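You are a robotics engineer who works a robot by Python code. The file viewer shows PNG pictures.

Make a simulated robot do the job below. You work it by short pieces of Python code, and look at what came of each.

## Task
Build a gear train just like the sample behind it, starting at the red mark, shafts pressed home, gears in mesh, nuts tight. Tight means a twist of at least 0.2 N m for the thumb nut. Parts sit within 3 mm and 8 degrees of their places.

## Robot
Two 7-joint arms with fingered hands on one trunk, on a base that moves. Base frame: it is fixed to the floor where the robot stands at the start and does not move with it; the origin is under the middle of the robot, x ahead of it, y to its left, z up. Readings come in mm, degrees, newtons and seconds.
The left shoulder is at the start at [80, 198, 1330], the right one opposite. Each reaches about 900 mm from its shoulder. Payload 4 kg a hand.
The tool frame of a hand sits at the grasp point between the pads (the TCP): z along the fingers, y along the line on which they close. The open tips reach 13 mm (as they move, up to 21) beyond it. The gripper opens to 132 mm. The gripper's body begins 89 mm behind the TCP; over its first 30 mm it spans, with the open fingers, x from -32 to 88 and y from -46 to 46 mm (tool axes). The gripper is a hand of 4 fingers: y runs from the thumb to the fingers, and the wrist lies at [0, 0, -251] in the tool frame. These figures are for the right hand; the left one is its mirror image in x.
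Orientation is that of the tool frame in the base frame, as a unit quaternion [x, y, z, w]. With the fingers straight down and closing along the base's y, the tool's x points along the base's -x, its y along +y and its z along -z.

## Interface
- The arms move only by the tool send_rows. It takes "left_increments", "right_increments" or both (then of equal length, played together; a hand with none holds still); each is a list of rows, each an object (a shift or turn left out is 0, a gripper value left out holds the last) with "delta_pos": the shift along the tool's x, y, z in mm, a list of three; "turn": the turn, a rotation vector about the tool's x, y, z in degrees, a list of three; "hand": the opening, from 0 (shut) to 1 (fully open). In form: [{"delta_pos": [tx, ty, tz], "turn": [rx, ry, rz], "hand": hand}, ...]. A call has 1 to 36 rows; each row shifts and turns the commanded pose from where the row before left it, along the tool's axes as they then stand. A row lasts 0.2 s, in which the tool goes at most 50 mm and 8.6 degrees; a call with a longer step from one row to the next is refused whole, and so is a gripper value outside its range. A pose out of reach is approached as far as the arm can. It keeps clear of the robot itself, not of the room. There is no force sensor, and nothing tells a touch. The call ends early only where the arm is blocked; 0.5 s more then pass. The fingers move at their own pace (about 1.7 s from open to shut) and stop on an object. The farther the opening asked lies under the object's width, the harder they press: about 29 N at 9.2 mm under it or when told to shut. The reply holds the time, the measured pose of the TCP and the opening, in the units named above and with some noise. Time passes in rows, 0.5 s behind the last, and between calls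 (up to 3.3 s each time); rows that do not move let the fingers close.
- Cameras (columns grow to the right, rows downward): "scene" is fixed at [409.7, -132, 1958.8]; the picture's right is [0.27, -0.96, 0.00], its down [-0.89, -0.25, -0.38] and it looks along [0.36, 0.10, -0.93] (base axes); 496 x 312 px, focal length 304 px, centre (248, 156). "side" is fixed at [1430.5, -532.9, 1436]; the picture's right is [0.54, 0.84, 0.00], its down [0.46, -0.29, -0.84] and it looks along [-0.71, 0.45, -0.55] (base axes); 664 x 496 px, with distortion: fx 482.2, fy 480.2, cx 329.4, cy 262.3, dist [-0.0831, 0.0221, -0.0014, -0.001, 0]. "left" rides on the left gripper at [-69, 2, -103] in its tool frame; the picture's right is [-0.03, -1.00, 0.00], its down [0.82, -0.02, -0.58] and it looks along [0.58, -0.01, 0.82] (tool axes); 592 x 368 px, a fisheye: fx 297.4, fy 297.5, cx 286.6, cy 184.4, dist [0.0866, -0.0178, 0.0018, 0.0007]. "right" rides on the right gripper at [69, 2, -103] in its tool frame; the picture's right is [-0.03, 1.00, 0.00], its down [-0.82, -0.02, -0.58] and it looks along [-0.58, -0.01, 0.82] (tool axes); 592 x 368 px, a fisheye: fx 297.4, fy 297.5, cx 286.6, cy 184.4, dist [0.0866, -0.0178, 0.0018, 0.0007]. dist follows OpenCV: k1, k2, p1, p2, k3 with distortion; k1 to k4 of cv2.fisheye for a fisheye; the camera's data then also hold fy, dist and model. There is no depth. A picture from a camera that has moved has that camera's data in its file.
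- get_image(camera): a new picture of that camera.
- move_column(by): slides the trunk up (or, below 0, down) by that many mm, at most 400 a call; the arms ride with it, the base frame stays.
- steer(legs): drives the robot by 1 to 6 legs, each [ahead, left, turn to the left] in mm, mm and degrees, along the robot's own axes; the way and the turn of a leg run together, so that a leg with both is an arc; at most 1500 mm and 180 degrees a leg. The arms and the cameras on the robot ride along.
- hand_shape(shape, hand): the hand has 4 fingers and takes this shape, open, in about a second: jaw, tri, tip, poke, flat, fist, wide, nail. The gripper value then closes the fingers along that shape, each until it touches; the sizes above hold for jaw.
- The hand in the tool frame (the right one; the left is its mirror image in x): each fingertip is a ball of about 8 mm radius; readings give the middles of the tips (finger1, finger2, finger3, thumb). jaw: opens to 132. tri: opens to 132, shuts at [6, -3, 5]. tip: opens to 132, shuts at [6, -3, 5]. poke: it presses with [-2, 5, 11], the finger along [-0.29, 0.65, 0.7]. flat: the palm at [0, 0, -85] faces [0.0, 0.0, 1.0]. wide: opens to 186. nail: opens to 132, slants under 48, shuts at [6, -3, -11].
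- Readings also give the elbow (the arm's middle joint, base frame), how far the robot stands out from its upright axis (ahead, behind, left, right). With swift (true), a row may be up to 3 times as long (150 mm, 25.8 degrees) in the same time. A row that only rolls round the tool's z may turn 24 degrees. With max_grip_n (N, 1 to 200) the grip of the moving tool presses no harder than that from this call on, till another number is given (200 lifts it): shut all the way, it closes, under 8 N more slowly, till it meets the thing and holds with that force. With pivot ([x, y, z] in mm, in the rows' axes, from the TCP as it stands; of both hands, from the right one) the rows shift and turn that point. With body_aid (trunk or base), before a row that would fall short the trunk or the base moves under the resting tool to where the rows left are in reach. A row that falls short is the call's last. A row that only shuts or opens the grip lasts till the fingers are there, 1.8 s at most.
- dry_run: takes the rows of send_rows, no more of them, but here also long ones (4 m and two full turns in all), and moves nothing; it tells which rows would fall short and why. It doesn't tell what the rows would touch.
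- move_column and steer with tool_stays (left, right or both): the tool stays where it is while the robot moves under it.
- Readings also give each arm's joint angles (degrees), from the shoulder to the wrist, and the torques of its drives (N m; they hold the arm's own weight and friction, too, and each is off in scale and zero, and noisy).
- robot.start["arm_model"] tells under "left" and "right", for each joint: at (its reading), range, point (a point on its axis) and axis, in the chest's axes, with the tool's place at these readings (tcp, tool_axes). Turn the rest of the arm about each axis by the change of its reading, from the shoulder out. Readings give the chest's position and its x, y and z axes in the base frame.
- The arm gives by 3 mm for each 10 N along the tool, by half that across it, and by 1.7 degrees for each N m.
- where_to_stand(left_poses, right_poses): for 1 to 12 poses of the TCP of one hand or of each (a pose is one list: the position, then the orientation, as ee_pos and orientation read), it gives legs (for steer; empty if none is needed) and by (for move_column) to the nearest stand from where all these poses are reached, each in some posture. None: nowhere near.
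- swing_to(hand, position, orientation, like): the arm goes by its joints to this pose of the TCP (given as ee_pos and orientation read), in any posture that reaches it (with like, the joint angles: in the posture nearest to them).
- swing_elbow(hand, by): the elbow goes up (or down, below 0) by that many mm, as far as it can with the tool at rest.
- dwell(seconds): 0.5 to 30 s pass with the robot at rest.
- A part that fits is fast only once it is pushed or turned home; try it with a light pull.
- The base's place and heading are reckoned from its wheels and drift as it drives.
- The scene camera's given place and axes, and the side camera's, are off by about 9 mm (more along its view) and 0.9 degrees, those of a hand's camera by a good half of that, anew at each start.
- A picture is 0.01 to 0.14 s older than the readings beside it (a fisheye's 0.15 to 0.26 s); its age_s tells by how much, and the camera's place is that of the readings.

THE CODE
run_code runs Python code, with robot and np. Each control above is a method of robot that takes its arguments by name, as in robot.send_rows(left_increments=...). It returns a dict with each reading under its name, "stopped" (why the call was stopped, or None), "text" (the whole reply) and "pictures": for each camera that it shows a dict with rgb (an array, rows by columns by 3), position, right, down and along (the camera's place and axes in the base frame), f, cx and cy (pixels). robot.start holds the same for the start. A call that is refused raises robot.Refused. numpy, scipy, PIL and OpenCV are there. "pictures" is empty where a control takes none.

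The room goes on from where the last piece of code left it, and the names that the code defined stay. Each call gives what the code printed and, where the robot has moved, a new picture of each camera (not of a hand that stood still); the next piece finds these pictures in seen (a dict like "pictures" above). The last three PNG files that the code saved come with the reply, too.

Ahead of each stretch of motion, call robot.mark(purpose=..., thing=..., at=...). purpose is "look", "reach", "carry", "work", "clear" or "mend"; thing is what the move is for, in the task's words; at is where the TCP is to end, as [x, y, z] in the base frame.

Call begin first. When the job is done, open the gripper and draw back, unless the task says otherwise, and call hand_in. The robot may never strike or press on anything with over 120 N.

Request:
begin()

```text
The code runs in /workdir/runs/start0.
t: 0.0
left_ee_pos: [364.9, 131.9, 987.2]
left_orientation: [-0.001, 1.0, 0.0, -0.001]
left_width: 131.9
left_shape: jaw
left_fingertips: [[-17.1, 73.5, 5.5], [18.8, 74.2, 4.6], [18.6, -73.7, 5.1], [-17.7, -74.8, 5.1]]
left_joint angles: [-13.1, -52.9, 95.1, 75.6, 107.1, 162.6, -149.8]
left_joint torques: [1.27, 4.33, 11.61, 6.42, -0.29, -0.17, 0.06]
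left_elbow: [86.7, 195.8, 1127.0]
right_ee_pos: [337.6, -190.1, 987.1]
right_orientation: [0.0, 1.0, 0.0, 0.0]
right_width: 131.9
right_shape: jaw
right_fingertips: [[19.1, 74.4, 4.2], [-17.7, 74.1, 5.2], [-17.5, -74.3, 4.9], [17.9, -74.1, 4.8]]
right_joint angles: [-1.5, -63.0, 95.0, 85.4, 108.3, 161.2, 19.8]
right_joint torques: [0.49, 2.44, 11.1, 6.04, -0.05, 0.06, -0.04]
right_elbow: [51.1, -200.1, 1130.3]
trunk travel left (down, up): [-739.0, 101.0]
robot x, y, heading: [4.1, -1.7, -0.1]
stands out: [460.0, 275.0, 293.0, 275.0]
chest position: [1.0, 0.3, 1328.8]
chest axes: [[1.0, 0.0, -0.0007], [0.0, 1.0, 0.0001], [0.0007, -0.0001, 1.0]]
at 0 s; pictures: scene, right, left, side
```

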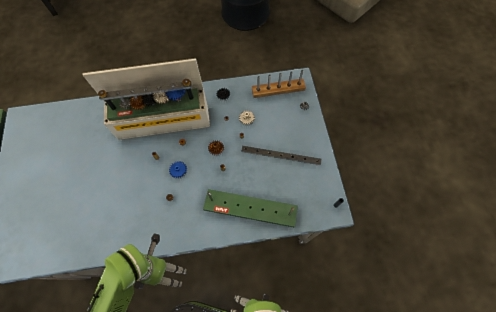

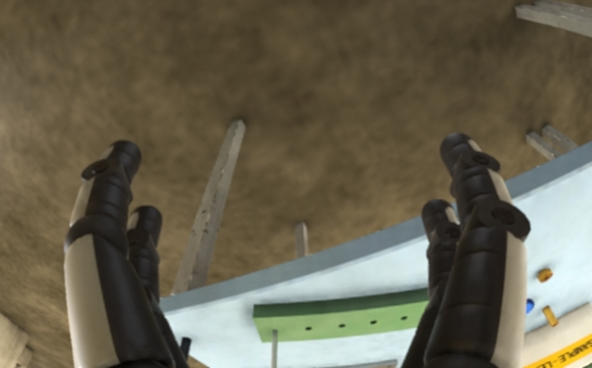

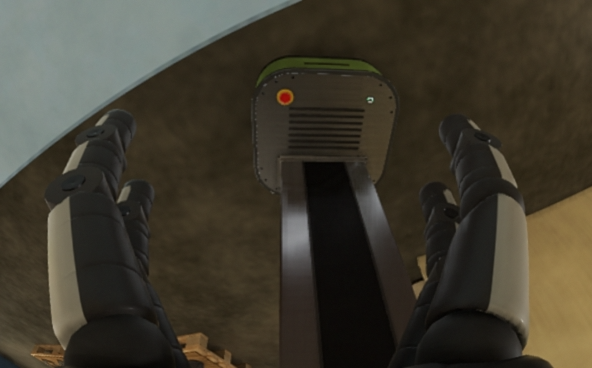

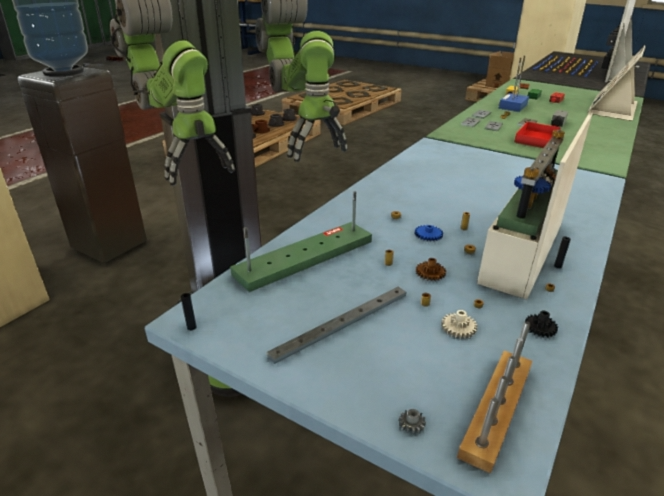

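```python
import numpy as np, cv2, json
from PIL import Image
s=robot.start
print(s.keys())
for k,v in s['pictures'].items():
    print(k,{a:(b if a!='rgb' else b.shape) for a,b in v.items()})
print(s['arm_model'])
def crop(img,box,sc,name):
    x0,y0,x1,y1=box
    im=Image.fromarray(img[y0:y1,x0:x1]).resize(((x1-x0)*sc,(y1-y0)*sc),Image.BICUBIC)
    im.save(name)
crop(s['pictures']['scene']['rgb'],(70,40,360,250),5,'a.png')
crop(s['pictures']['side']['rgb'],(340,100,620,350),5,'b.png')
crop(s['pictures']['side']['rgb'],(150,170,600,490),3,'c.png')
```

```text
dict_keys(['stopped', 'text', 't', 'left_ee_pos', 'left_orientation', 'left_width', 'left_shape', 'left_fingertips', 'left_joint angles', 'left_joint torques', 'left_elbow', 'right_ee_pos', 'right_orientation', 'right_width', 'right_shape', 'right_fingertips', 'right_joint angles', 'right_joint torques', 'right_elbow', 'trunk travel left (down, up)', 'robot x, y, heading', 'stands out', 'chest position', 'chest axes', 'pictures', 'arm_model'])
scene {'position': array([ 409.7, -132. , 1958.8]), 'right': array([ 0.2735, -0.9619,  0.    ]), 'down': array([-0.8913, -0.2534, -0.376 ]), 'along': array([ 0.3616,  0.1028, -0.9266]), 'f': 303.5, 'cx': 248.0, 'cy': 156.0, 'age_s': 0.111, 'rgb': (312, 496, 3)}
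right {'position': array([ 268.4, -188.6, 1091.6]), 'right': array([2.610e-02, 9.997e-01, 5.000e-04]), 'down': array([ 0.8159, -0.0216,  0.5777]), 'along': array([ 0.5776, -0.0146, -0.8162]), 'f': 297.4, 'cx': 286.6, 'cy': 184.4, 'fy': 297.5, 'dist': array([ 0.0866, -0.0178,  0.0018,  0.0007]), 'model': 'fisheye', 'age_s': 0.164, 'rgb': (368, 592, 3)}
left {'position': array([ 434.5,  133.2, 1090. ]), 'right': array([ 2.380e-02, -9.997e-01, -3.000e-04]), 'down': array([-0.8161, -0.0196,  0.5777]), 'along': array([-0.5776, -0.0134, -0.8162]), 'f': 297.4, 'cx': 286.6, 'cy': 184.4, 'fy': 297.5, 'dist': array([ 0.0866, -0.0178,  0.0018,  0.0007]), 'model': 'fisheye', 'age_s': 0.203, 'rgb': (368, 592, 3)}
side {'position': array([1430.5, -532.9, 1436. ]), 'right': array([0.5366, 0.8438, 0.    ]), 'down': array([ 0.46  , -0.2926, -0.8383]), 'along': array([-0.7074,  0.4499, -0.5452]), 'f': 482.2, 'cx': 329.4, 'cy': 262.3, 'fy': 480.2, 'dist': array([-0.0831,  0.0221, -0.0014, -0.001 ,  0.    ]), 'model': 'radial', 'age_s': 0.095, 'rgb': (496, 664, 3)}
{'left': {'at': [-13.1, -52.92, 95.11, 75.57, 107.06, 162.57, -149.84], 'range': [[-107.0, 107.0], [-66.0, 124.0], [-26.0, 95.0], [2.0, 147.0], [-164.0, 164.0], [-164.0, 164.0], [-172.0, 172.0]], 'point': [[78.9, 197.7, 100.2], [79.0, 197.7, 0.2], [-51.4, 228.0, -101.2], [84.5, 196.4, -201.3], [185.0, 173.0, -187.6], [363.8, 131.4, -90.9], [363.8, 131.4, -160.9]], 'axis': [[-0.0007, 0.0001, 1.0], [-0.2266, -0.974, -0.0001], [-0.2266, -0.974, -0.0001], [-0.2266, -0.974, -0.0001], [-0.8616, 0.2005, -0.4663], [-0.7494, 0.4352, 0.4991], [-0.0011, 0.0005, 1.0]], 'slides': [False, False, False, False, False, False, False], 'tcp': [364.0, 131.3, -342.2], 'tool_axes': [[-1.0, -0.0002, -0.0011], [-0.0002, 1.0, -0.0005], [0.0011, -0.0005,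 -1.0]]}, 'right': {'at': [-1.49, -62.96, 94.97, 85.37, 108.29, 161.22, 19.79], 'range': [[-107.0, 107.0], [-66.0, 124.0], [-26.0, 95.0], [2.0, 147.0], [-164.0, 164.0], [-164.0, 164.0], [-172.0, 172.0]], 'point': [[78.9, -197.4, 100.3], [79.0, -197.4, 0.2], [-70.5, -201.3, -76.2], [49.1, -198.2, -199.5], [152.4, -195.5, -186.5], [336.5, -190.7, -90.9], [336.5, -190.7, -160.9]], 'axis': [[0.0007, -0.0001, -1.0], [0.0259, -0.9997, 0.0001], [0.0259, -0.9997, 0.0001], [0.0259, -0.9997, 0.0001], [0.8873, 0.0231, 0.4606], [0.8153, 0.293, -0.4994], [0.0009, -0.0001, -1.0]], 'slides': [False, False, False, False, False, False, False], 'tcp': [336.7, -190.8, -342.3], 'tool_axes': [[-1.0, 0.0001, -0.0009], [0.0001, 1.0, -0.0001], [0.0009, -0.0001, -1.0]]}}
at 0 s; pictures: a.png, b.png, c.png
```

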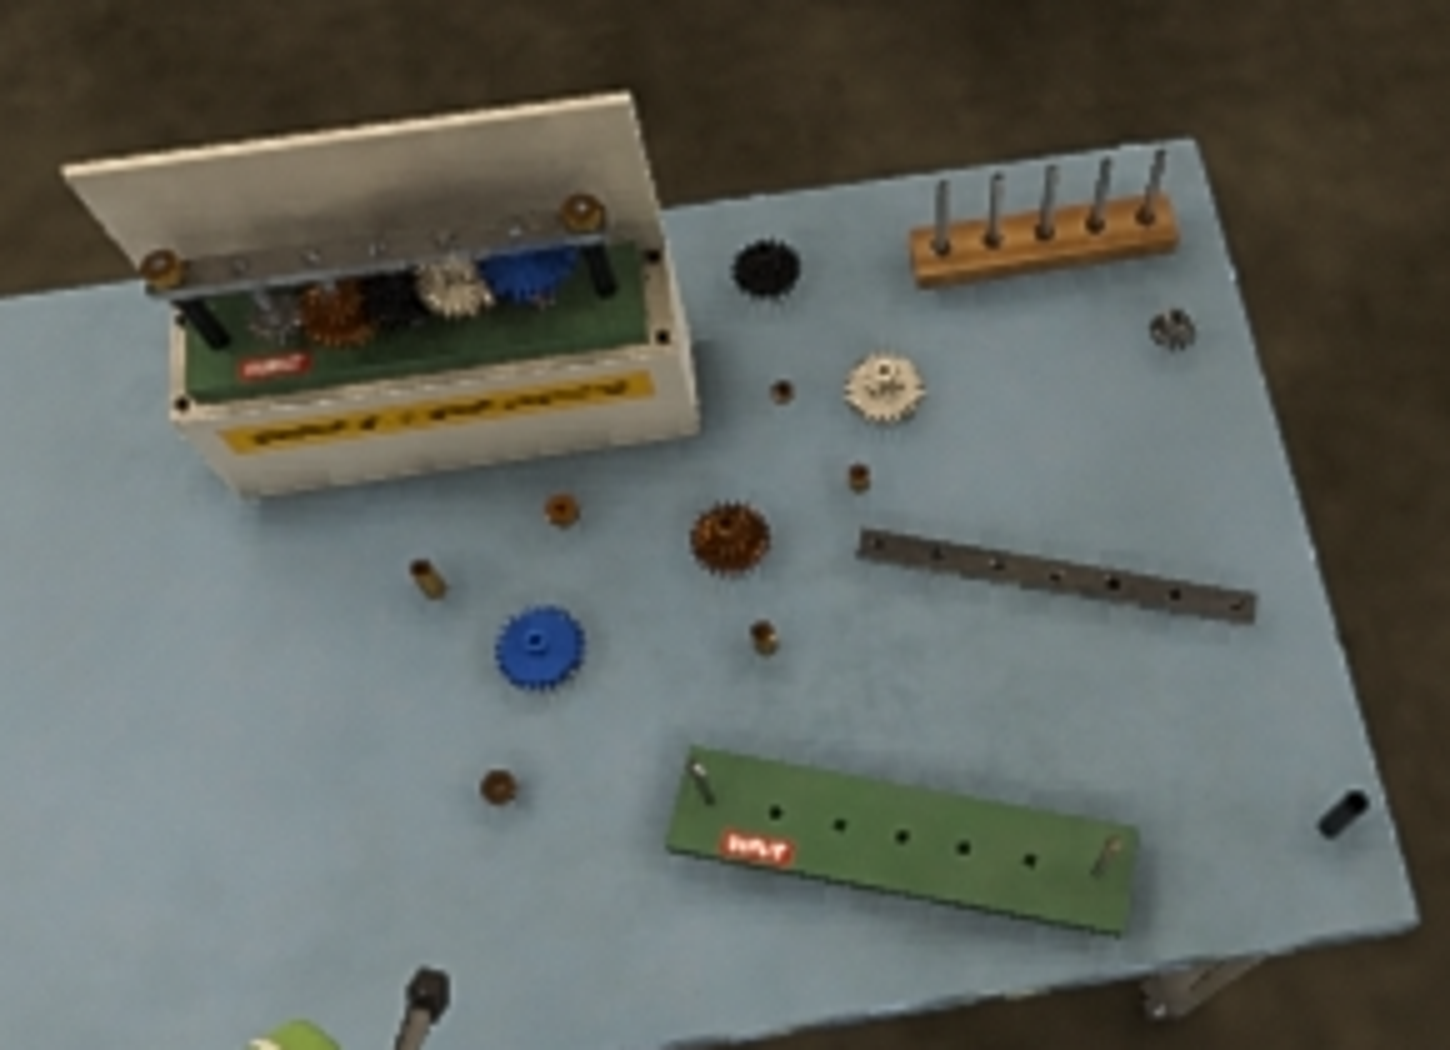

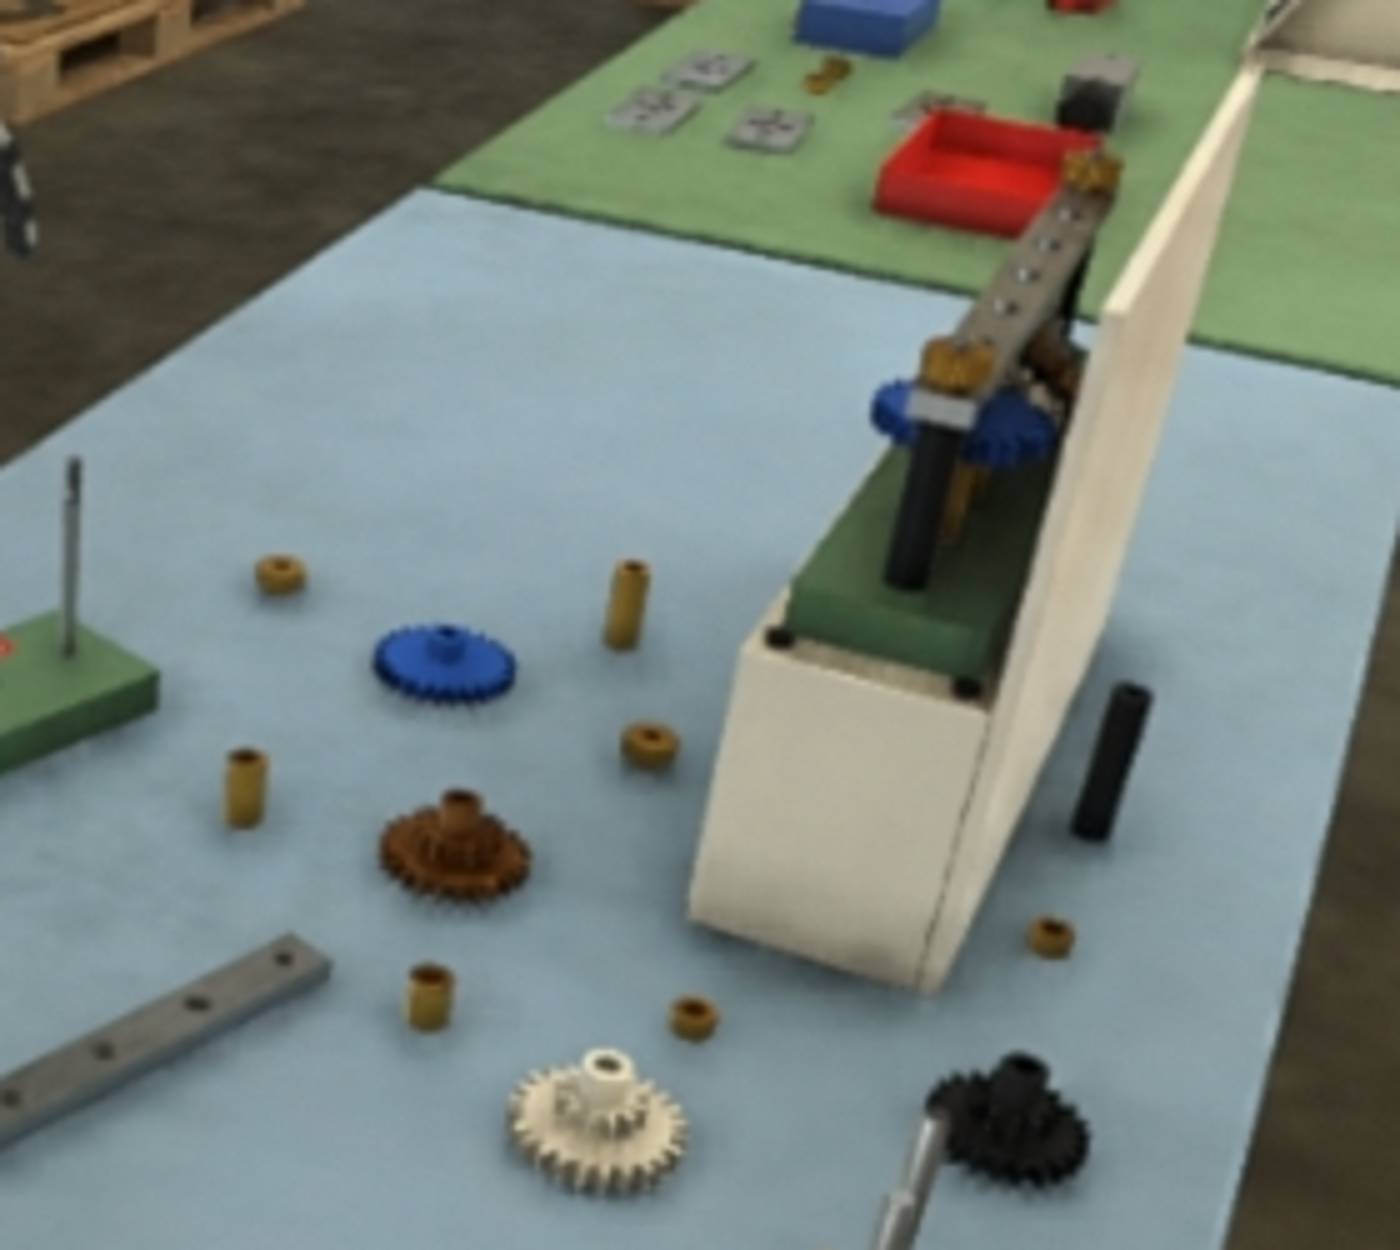

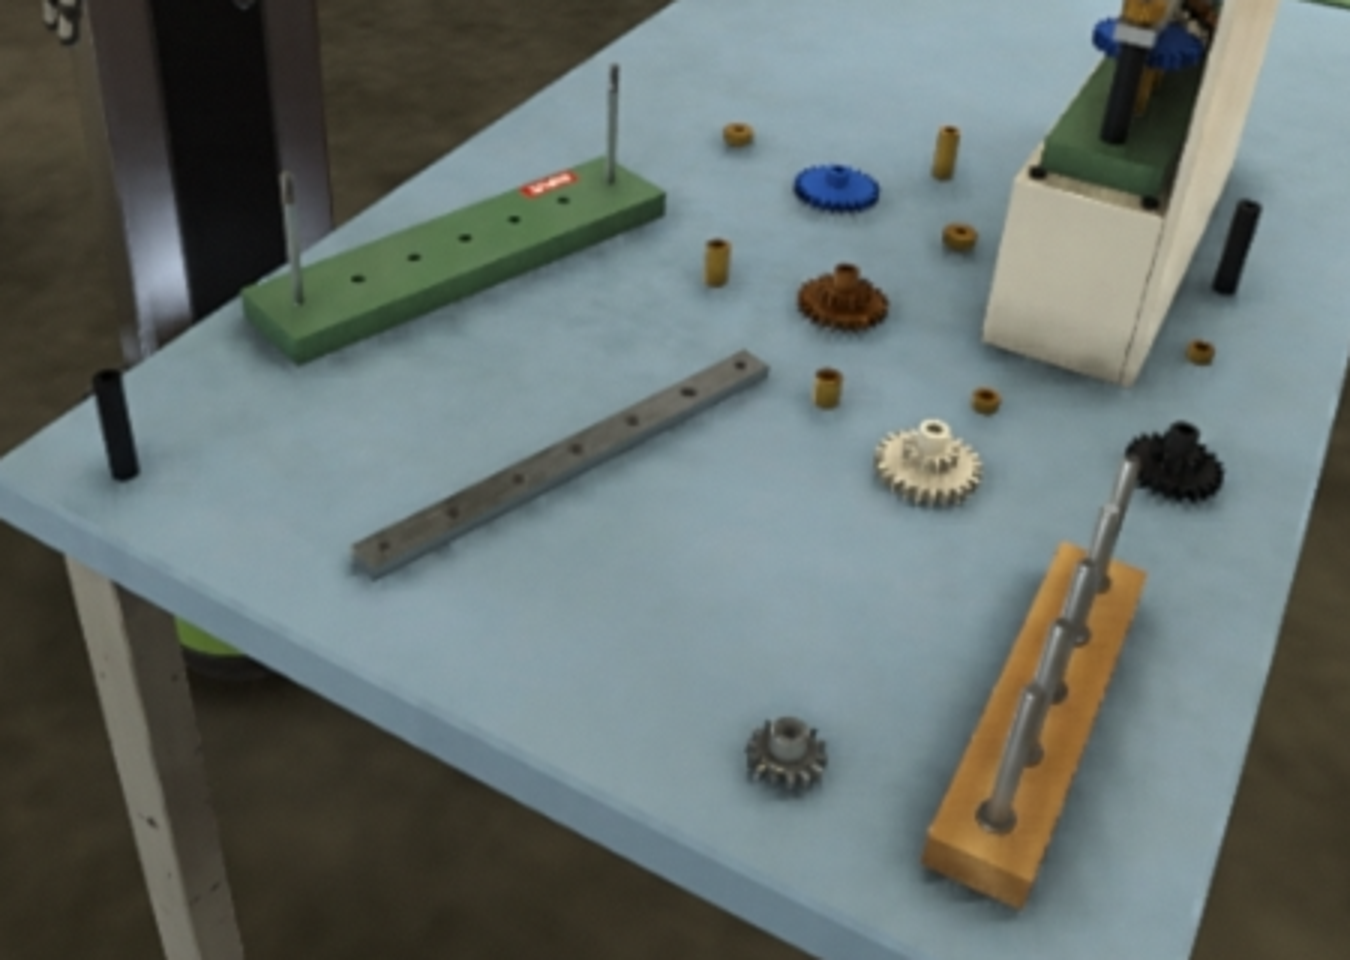

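```python
def avg(cam,n=8):
    ims=[];p=None
    for i in range(n):
        r=robot.get_image(camera=cam)
        p=r['pictures'][cam]
        ims.append(p['rgb'].astype(np.float32))
    p=dict(p); p['rgb']=np.clip(np.mean(ims,0)+.5,0,255).astype(np.uint8); p['f32']=np.mean(ims,0)
    return p,r
SC0,r=avg('scene',8); SD0,r=avg('side',8)
print(r['text'])
from PIL import ImageDraw
def crop(img,box,sc,name,grid=10,gamma=1.0,pts=None):
    x0,y0,x1,y1=[int(v) for v in box]
    x0=max(x0,0);y0=max(y0,0);x1=min(x1,img.shape[1]);y1=min(y1,img.shape[0])
    a=img[y0:y1,x0:x1].astype(np.float32)
    if gamma!=1: a=255*(a/255)**gamma
    a=cv2.resize(a,((x1-x0)*sc,(y1-y0)*sc),interpolation=cv2.INTER_CUBIC)
    im=Image.fromarray(np.clip(a,0,255).astype(np.uint8))
    d=ImageDraw.Draw(im)
    if grid:
        for x in range((x0//grid+1)*grid,x1,grid):
            X=(x-x0+.5)*sc; d.line([(X,0),(X,8)],fill=(255,255,0)); d.text((X+2,8),str(x),fill=(255,255,0))
        for y in range((y0//grid+1)*grid,y1,grid):
            Y=(y-y0+.5)*sc; d.line([(0,Y),(8,Y)],fill=(255,255,0)); d.text((10,Y-5),str(y),fill=(255,255,0))
    if pts is not None:
        for p in pts:
            X=(p[0]-x0+.5)*sc;Y=(p[1]-y0+.5)*sc
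            if np.isfinite(X) and np.isfinite(Y) and abs(X)<1e5 and abs(Y)<1e5:
                d.ellipse([X-1.5,Y-1.5,X+1.5,Y+1.5],fill=(255,0,255))
    if name: im.save(name)
    return im
crop(SC0['f32'],(80,55,220,145),10,'a.png',gamma=.7)
crop(SC0['f32'],(140,60,350,235),7,'b.png',gamma=.8)
crop(SD0['f32'],(470,110,610,310),7,'c.png',gamma=.7)
```

```text
taken
at 0 s; pictures: a.png, b.png, c.png
```

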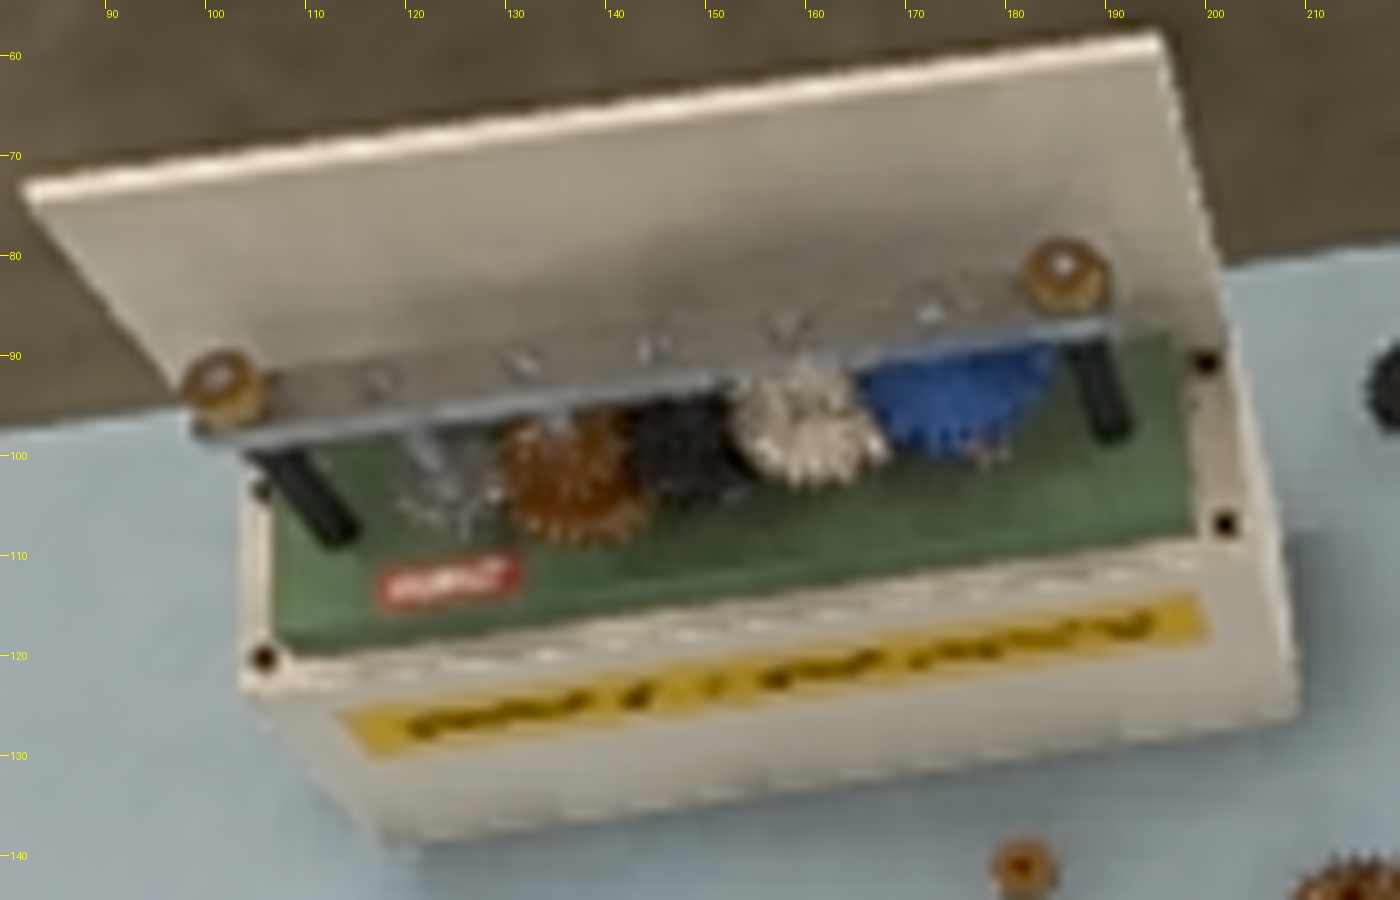

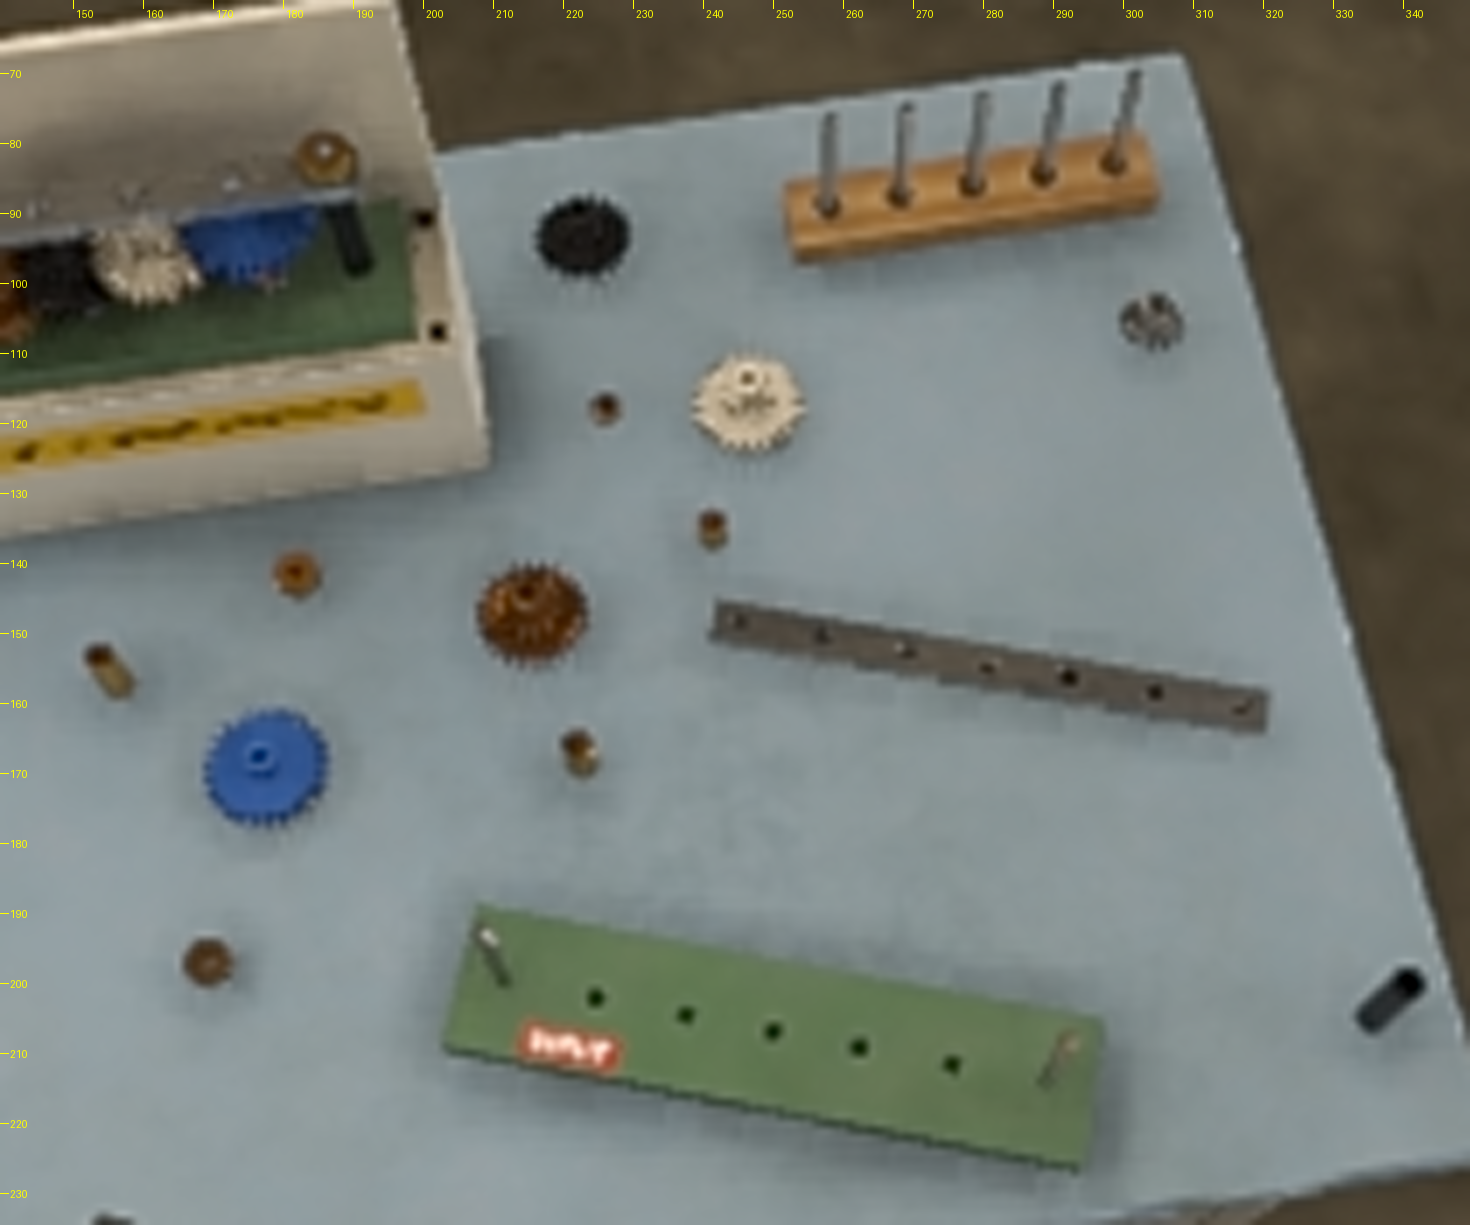

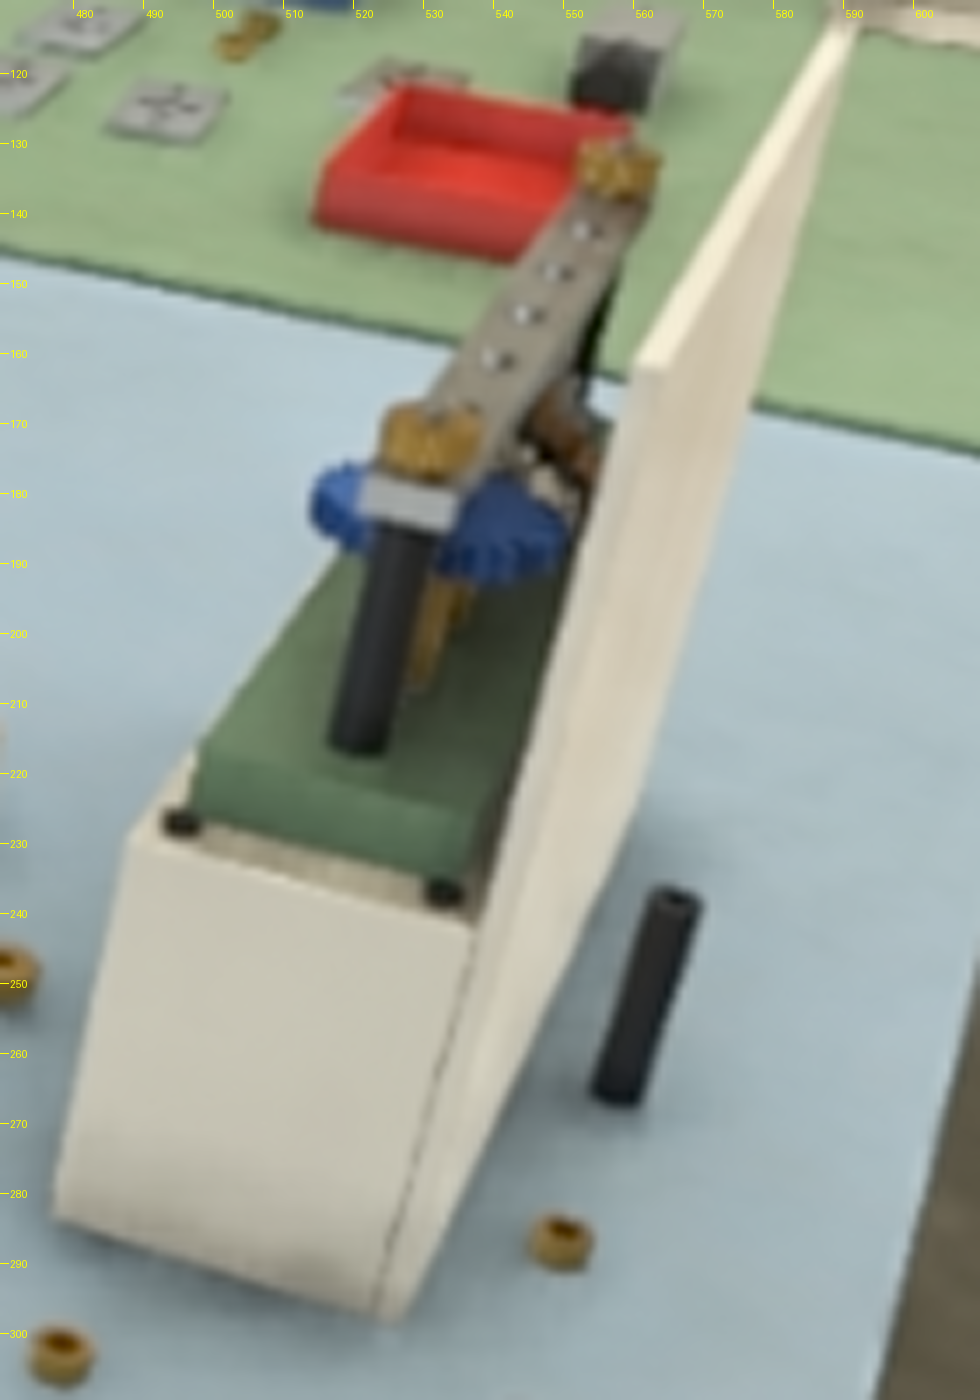

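```python
crop(SD0['f32'],(170,180,380,340),7,'a.png',gamma=.8)
crop(SD0['f32'],(370,200,570,350),7,'b.png',gamma=.8)
crop(SD0['f32'],(380,300,570,480),7,'c.png',gamma=.8)
```

```text
at 0 s; pictures: a.png, b.png, c.png
```

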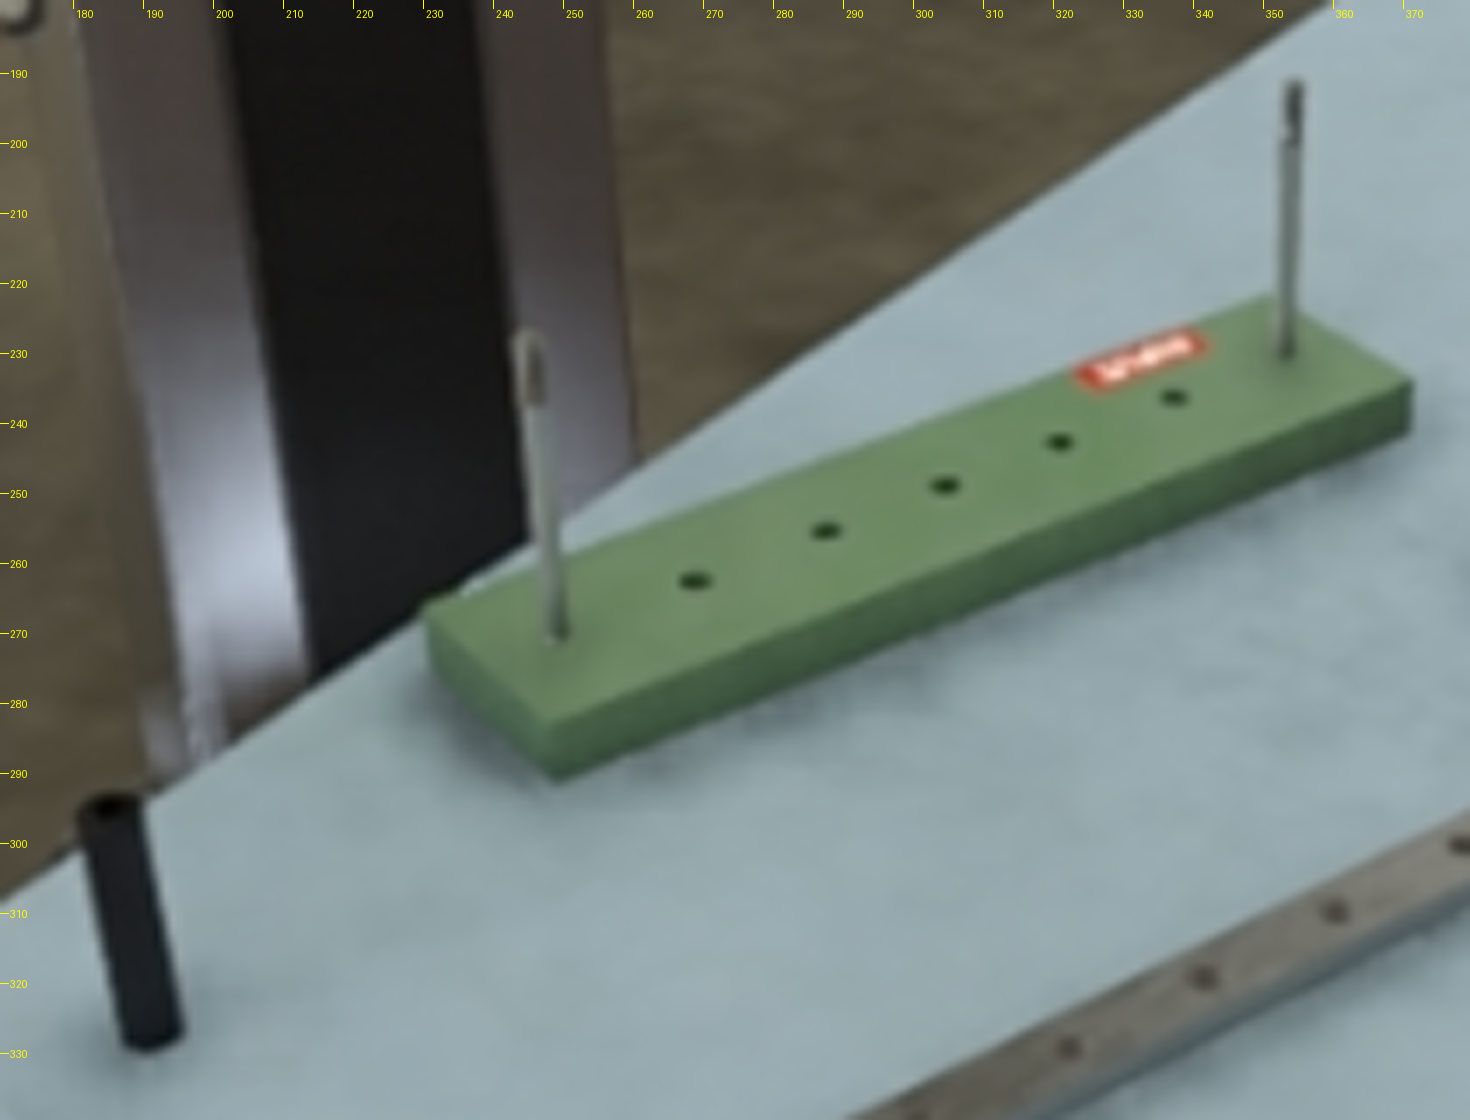

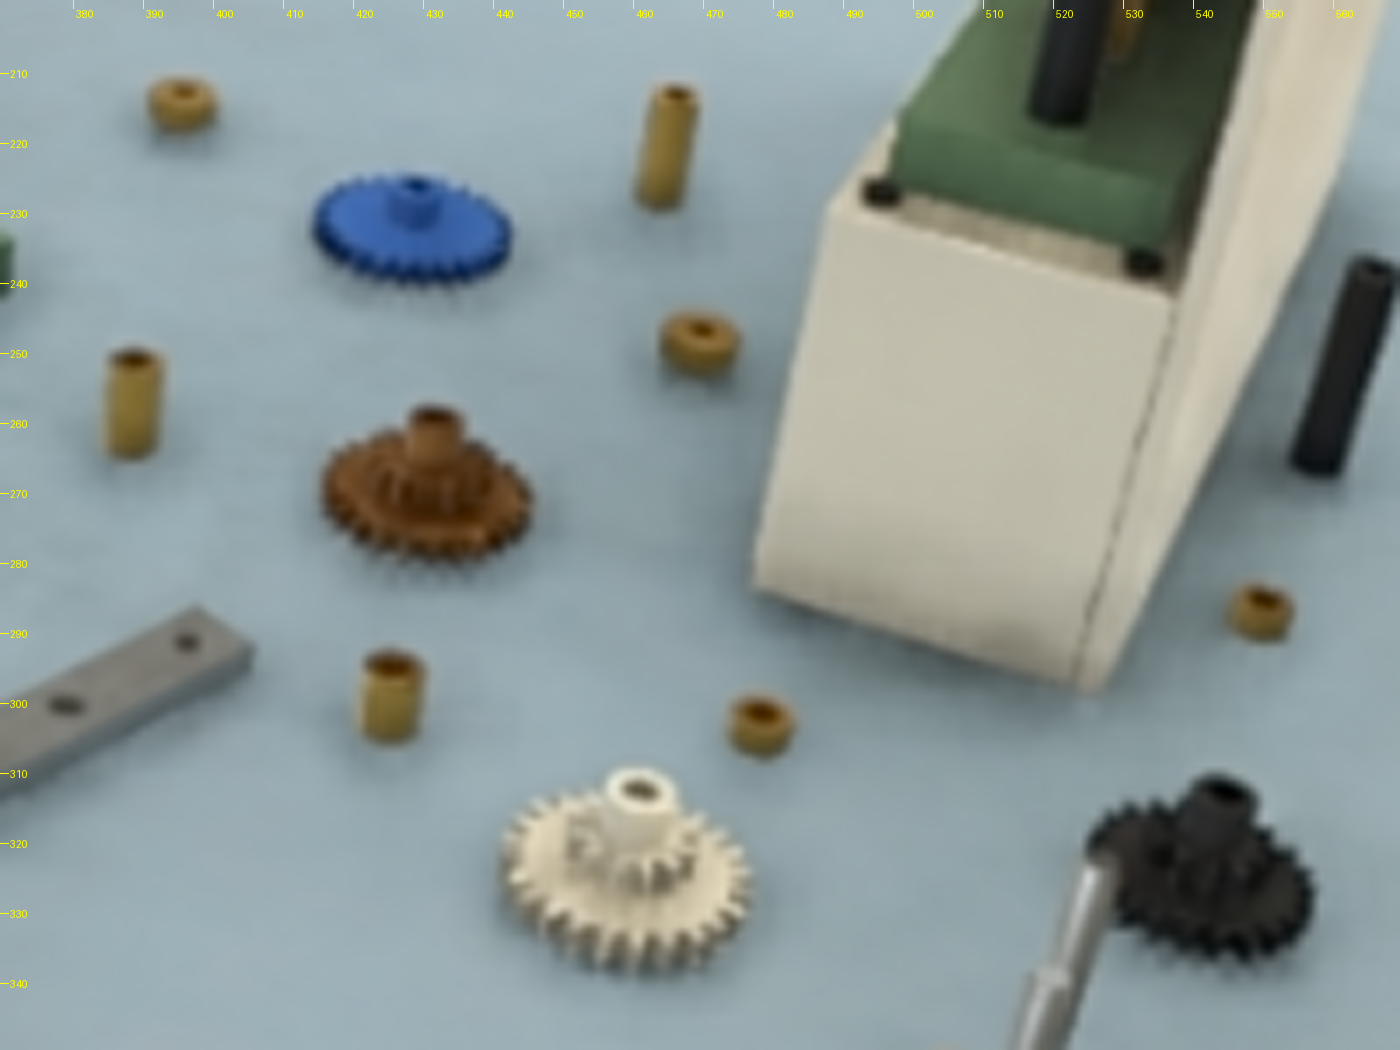

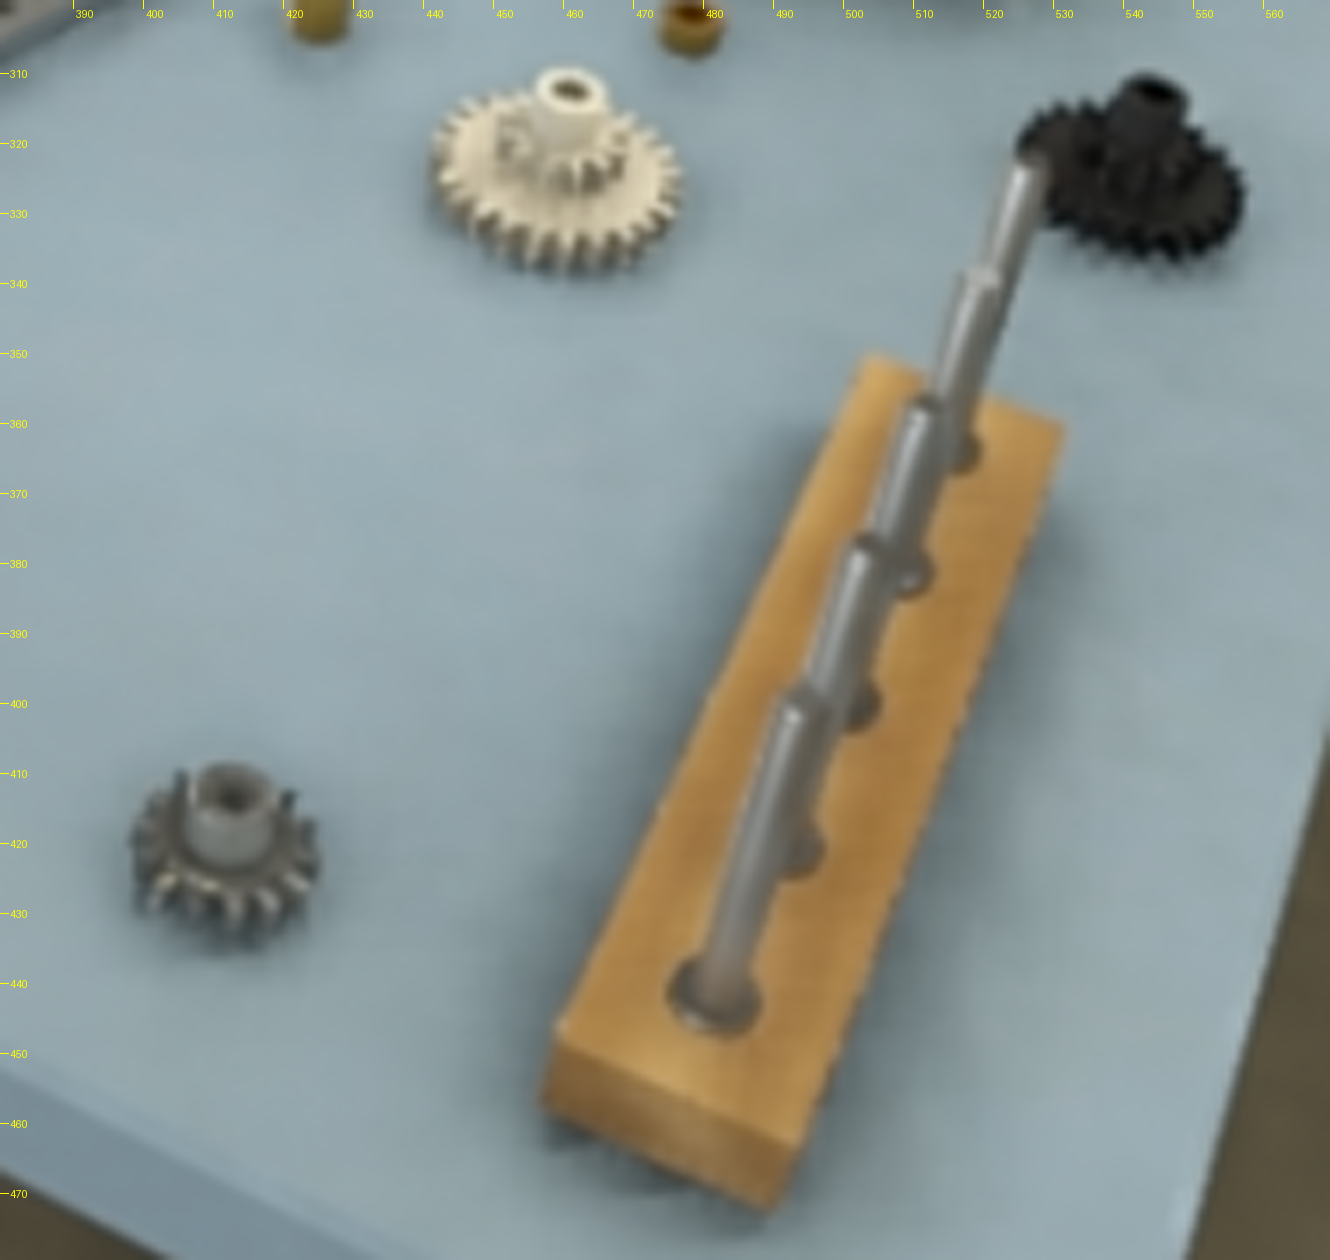

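```python
from scipy.spatial.transform import Rotation as Rot
from scipy.optimize import least_squares
def camR(p): return np.array([p['right'],p['down'],p['along']]).T
def orth(R):
    u,_,vt=np.linalg.svd(R); return u@vt
def proj_c(p,Xc):
    Xc=np.atleast_2d(Xc); f=p['f']; fy=p.get('fy',f); m=p.get('model')
    if m=='fisheye':
        r=np.hypot(Xc[:,0],Xc[:,1])+1e-12; th=np.arctan2(r,Xc[:,2]); k=p['dist']
        td=th*(1+k[0]*th**2+k[1]*th**4+k[2]*th**6+k[3]*th**8)
        return np.c_[p['cx']+f*td*Xc[:,0]/r,p['cy']+fy*td*Xc[:,1]/r]
    x=Xc[:,0]/Xc[:,2]; y=Xc[:,1]/Xc[:,2]
    if m=='radial':
        k1,k2,p1,p2,k3=p['dist']; r2=x*x+y*y; g=1+k1*r2+k2*r2**2+k3*r2**3
        x,y=x*g+2*p1*x*y+p2*(r2+2*x*x), y*g+p1*(r2+2*y*y)+2*p2*x*y
    return np.c_[p['cx']+f*x,p['cy']+fy*y]
def proj(p,X):
    return proj_c(p,(np.atleast_2d(X)-p['position'])@camR(p))
def ray_c(p,uv):
    uv=np.atleast_2d(uv).astype(float); f=p['f']; fy=p.get('fy',f); m=p.get('model')
    x=(uv[:,0]-p['cx'])/f; y=(uv[:,1]-p['cy'])/fy
    if m=='fisheye':
        td=np.hypot(x,y)+1e-12; th=td.copy(); k=p['dist']
        for i in range(20): th=td/(1+k[0]*th**2+k[1]*th**4+k[2]*th**6+k[3]*th**8)
        return np.c_[np.sin(th)*x/td,np.sin(th)*y/td,np.cos(th)]
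    if m=='radial':
        k1,k2,p1,p2,k3=p['dist']; x0,y0=x.copy(),y.copy()
        for i in range(20):
            r2=x*x+y*y; g=1+k1*r2+k2*r2**2+k3*r2**3
            x,y=(x0-2*p1*x*y-p2*(r2+2*x*x))/g,(y0-p1*(r2+2*y*y)-2*p2*x*y)/g
    d=np.c_[x,y,np.ones_like(x)]; return d/np.linalg.norm(d,axis=1)[:,None]
def ray(p,uv): return ray_c(p,uv)@camR(p).T
def onz(p,uv,z):
    d=ray(p,uv); t=(z-p['position'][2])/d[:,2]; X=p['position']+d*t[:,None]
    return X[0] if len(X)==1 else X
def tri(obs):
    A=np.zeros((3,3));b=np.zeros(3)
    for p,uv in obs:
        d=ray(p,uv)[0]; M=np.eye(3)-np.outer(d,d); A+=M;b+=M@p['position']
    X=np.linalg.solve(A,b)
    return X,[np.round(proj(p,X)[0]-uv,1) for p,uv in obs]
def cp(x0,y0,sc): return lambda X,Y:np.array([x0+X/sc-.5,y0+Y/sc-.5])
b=cp(140,60,7); sa=cp(170,180,7); sb=cp(370,200,7); scc=cp(380,300,7); s1=cp(80,55,10); s2=cp(470,110,7)
OBS={'h1':(b(596,998),sa(1173,397)),'h2':(b(686,1015),sa(1059,442)),'h3':(b(773,1031),sa(944,485)),'h4':(b(859,1047),sa(826,531)),'h5':(b(952,1064),sa(694,581)),
'sLb':(b(505,982),sa(1285,353)),'sLt':(b(485,932),sa(1295,84)),'sRb':(b(1047,1081),sa(558,634)),'sRt':(b(1072,1040),sa(527,335)),
'cFL':(b(478,905),sa(1412,379)),'cFR':(b(1103,1021),sa(549,722)),'cNR':(b(1078,1166),sa(423,610)),'cNL':(b(444,1045),sa(1272,294)),
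'post1':(b(1409,982),sa(108,806)),'blue':(b(259,756),sb(417,185)),'brown':(b(526,592),sb(436,415)),'white':(b(748,378),sb(640,790)),'black':(b(580,207),sb(1223,792)),
'grey':(b(1156,312),scc(232,790)),'sp40':(b(98,656),sb(677,94)),'sp30':(b(577,742),sb(134,358)),'sp20':(b(712,522),sb(393,664)),'sp10':(b(605,406),sb(761,711)),
'nutA':(b(296,572),sb(702,329)),'nutB':(b(208,961),sb(184,91)),'bar1':(b(739,621),sb(187,642)),'bar2':(b(822,635),sb(65,705)),
'sh1':(b(830,117),scc(1028,163)),'sh2':(b(907,106),scc(980,274)),'sh3':(b(983,96),scc(926,402)),'sh4':(b(1059,86),scc(866,543)),'sh5':(b(1135,75),scc(799,697)),
'sh5c':(b(1114,163),scc(715,995)),'rkNL':(b(785,185),scc(1066,428)),'rkFR':(b(1145,135),scc(802,1148)),
'SnutR':(s1(1064,265),s2(432,412)),'SnutL':(s1(220,378),s2(624,148)),'wallR':(s1(1158,40),s2(652,368)),'wallL':(s1(27,192),s2(848,22)),'boxNR':(s1(1298,715),s2(53,1215)),'screwNR':(s1(1225,522),s2(182,820)),'screwFR':(s1(1206,362),s2(443,890))}
P0={}
for k,(u,v) in OBS.items():
    X,e=tri([(SC0,u),(SD0,v)]); P0[k]=X; print(k,np.round(X,1),e)
```

```text
h1 [629.3   9.9 882.1] [array([2.1, 2.1]), array([ 4.5, -1.1])]
h2 [633.8 -37.1 881.7] [array([2.2, 2. ]), array([ 4.5, -1. ])]
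h3 [638.2 -82.4 882.2] [array([2.2, 2. ]), array([ 4.6, -0.9])]
h4 [ 642.5 -126.9  882. ] [array([2.3, 1.9]), array([ 4.8, -0.8])]
h5 [ 647.3 -174.7  882.5] [array([2.3, 1.8]), array([ 4.9, -0.7])]
sLb [624.3  57.9 882.2] [array([2. , 2.1]), array([ 4.2, -1.2])]
sLt [624.6  57.2 981.8] [array([1.9, 2.1]), array([ 4. , -1.2])]
sRb [ 652.5 -222.5  883. ] [array([2.2, 1.6]), array([ 4.7, -0.6])]
sRt [ 651.4 -221.7  982.7] [array([2.4, 1.8]), array([ 4.9, -0.5])]
cFL [659.6  84.9 881. ] [array([1.9, 2.1]), array([ 4.2, -1.2])]
cFR [ 690.8 -243.1  881.9] [array([2.2, 1.6]), array([ 4.7, -0.6])]
cNR [ 615.6 -248.6  880. ] [array([2.6, 1.8]), array([ 5.3, -0.5])]
cNL [585.4  78.5 881. ] [array([1.8, 1.9]), array([ 3.7, -1. ])]
post1 [ 737.8 -378.7  935.3] [array([2.5, 1.3]), array([ 5.4, -0.3])]
blue [704.8 224.6 882.6] [array([1.7, 2.1]), array([ 4. , -1.5])]
brown [831.5 114.6 894. ] [array([1.6, 2. ]), array([ 4.4, -1.6])]
white [994.1  35.3 893.9] [array([1.4, 1.8]), array([ 4.8, -1.7])]
black [1077.8  163.7  893.6] [array([1.1, 1.9]), array([ 4.7, -1.9])]
grey [1111.8 -179.7  880.7] [array([1.2, 1.3]), array([ 4.8, -1.3])]
sp40 [728.9 321.9 902.2] [array([1.6, 2.2]), array([ 3.8, -1.6])]
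sp30 [755.9  60.1 892.9] [array([1.9, 2.2]), array([ 4.8, -1.5])]
sp20 [906.8  30.9 881.1] [array([1.5, 1.8]), array([ 4.6, -1.5])]
sp10 [967.2 114.6 869. ] [array([1.3, 1.8]), array([ 4.3, -1.6])]
nutA [816.2 248.2 873.5] [array([1.4, 1.9]), array([ 3.8, -1.5])]
nutB [593.9 212.4 873.7] [array([1.8, 2.1]), array([ 3.8, -1.3])]
bar1 [8.572e+02 1.000e-01 8.701e+02] [array([1.7, 1.9]), array([ 4.8, -1.4])]
bar2 [862.  -46.8 869.8] [array([1.8, 1.9]), array([ 5. , -1.4])]
sh1 [1126.6   25.8  967.5] [array([1.2, 1.9]), array([ 5.5, -2.1])]
sh2 [1145.3  -13.9  968.6] [array([1.2, 1.8]), array([ 5.6, -2. ])]
sh3 [1164.3  -53.4  968.1] [array([1.2, 1.8]), array([ 5.8, -2. ])]
sh4 [1183.3  -93.1  967.6] [array([1.2, 1.7]), array([ 6., -2.])]
sh5 [1202.6 -133.1  967.8] [array([1.2, 1.7]), array([ 6.4, -2. ])]
sh5c [1204.1 -134.2  883.3] [array([1.2, 1.5]), array([ 5.9, -1.7])]
rkNL [1137.5   55.   879.4] [array([0.9, 1.4]), array([ 4.1, -1.5])]
rkFR [1234.7 -145.8  878.8] [array([0.8, 1. ]), array([ 4.1, -1.2])]
SnutR [ 937.2  229.4 1110.7] [array([1.2, 2.3]), array([ 4.2, -2.3])]
SnutL [ 819.9  480.8 1109.8] [array([1.3, 2.4]), array([ 3.4, -2.1])]
wallR [1004.4  213.8 1149.1] [array([1.2, 2.5]), array([ 4.7, -2.8])]
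wallL [ 848.2  544.  1149.6] [array([1.2, 2.3]), array([ 3.1, -2.1])]
boxNR [915.5 169.4 860.3] [array([1.4, 1.9]), array([ 4.3, -1.6])]
screwNR [920.9 183.2 993.6] [array([1.4, 2.2]), array([ 4.5, -2. ])]
screwFR [985.  213.7 993. ] [array([1.2, 2.1]), array([ 4.3, -2. ])]
at 0 s; pictures: none, as the robot has not moved
```

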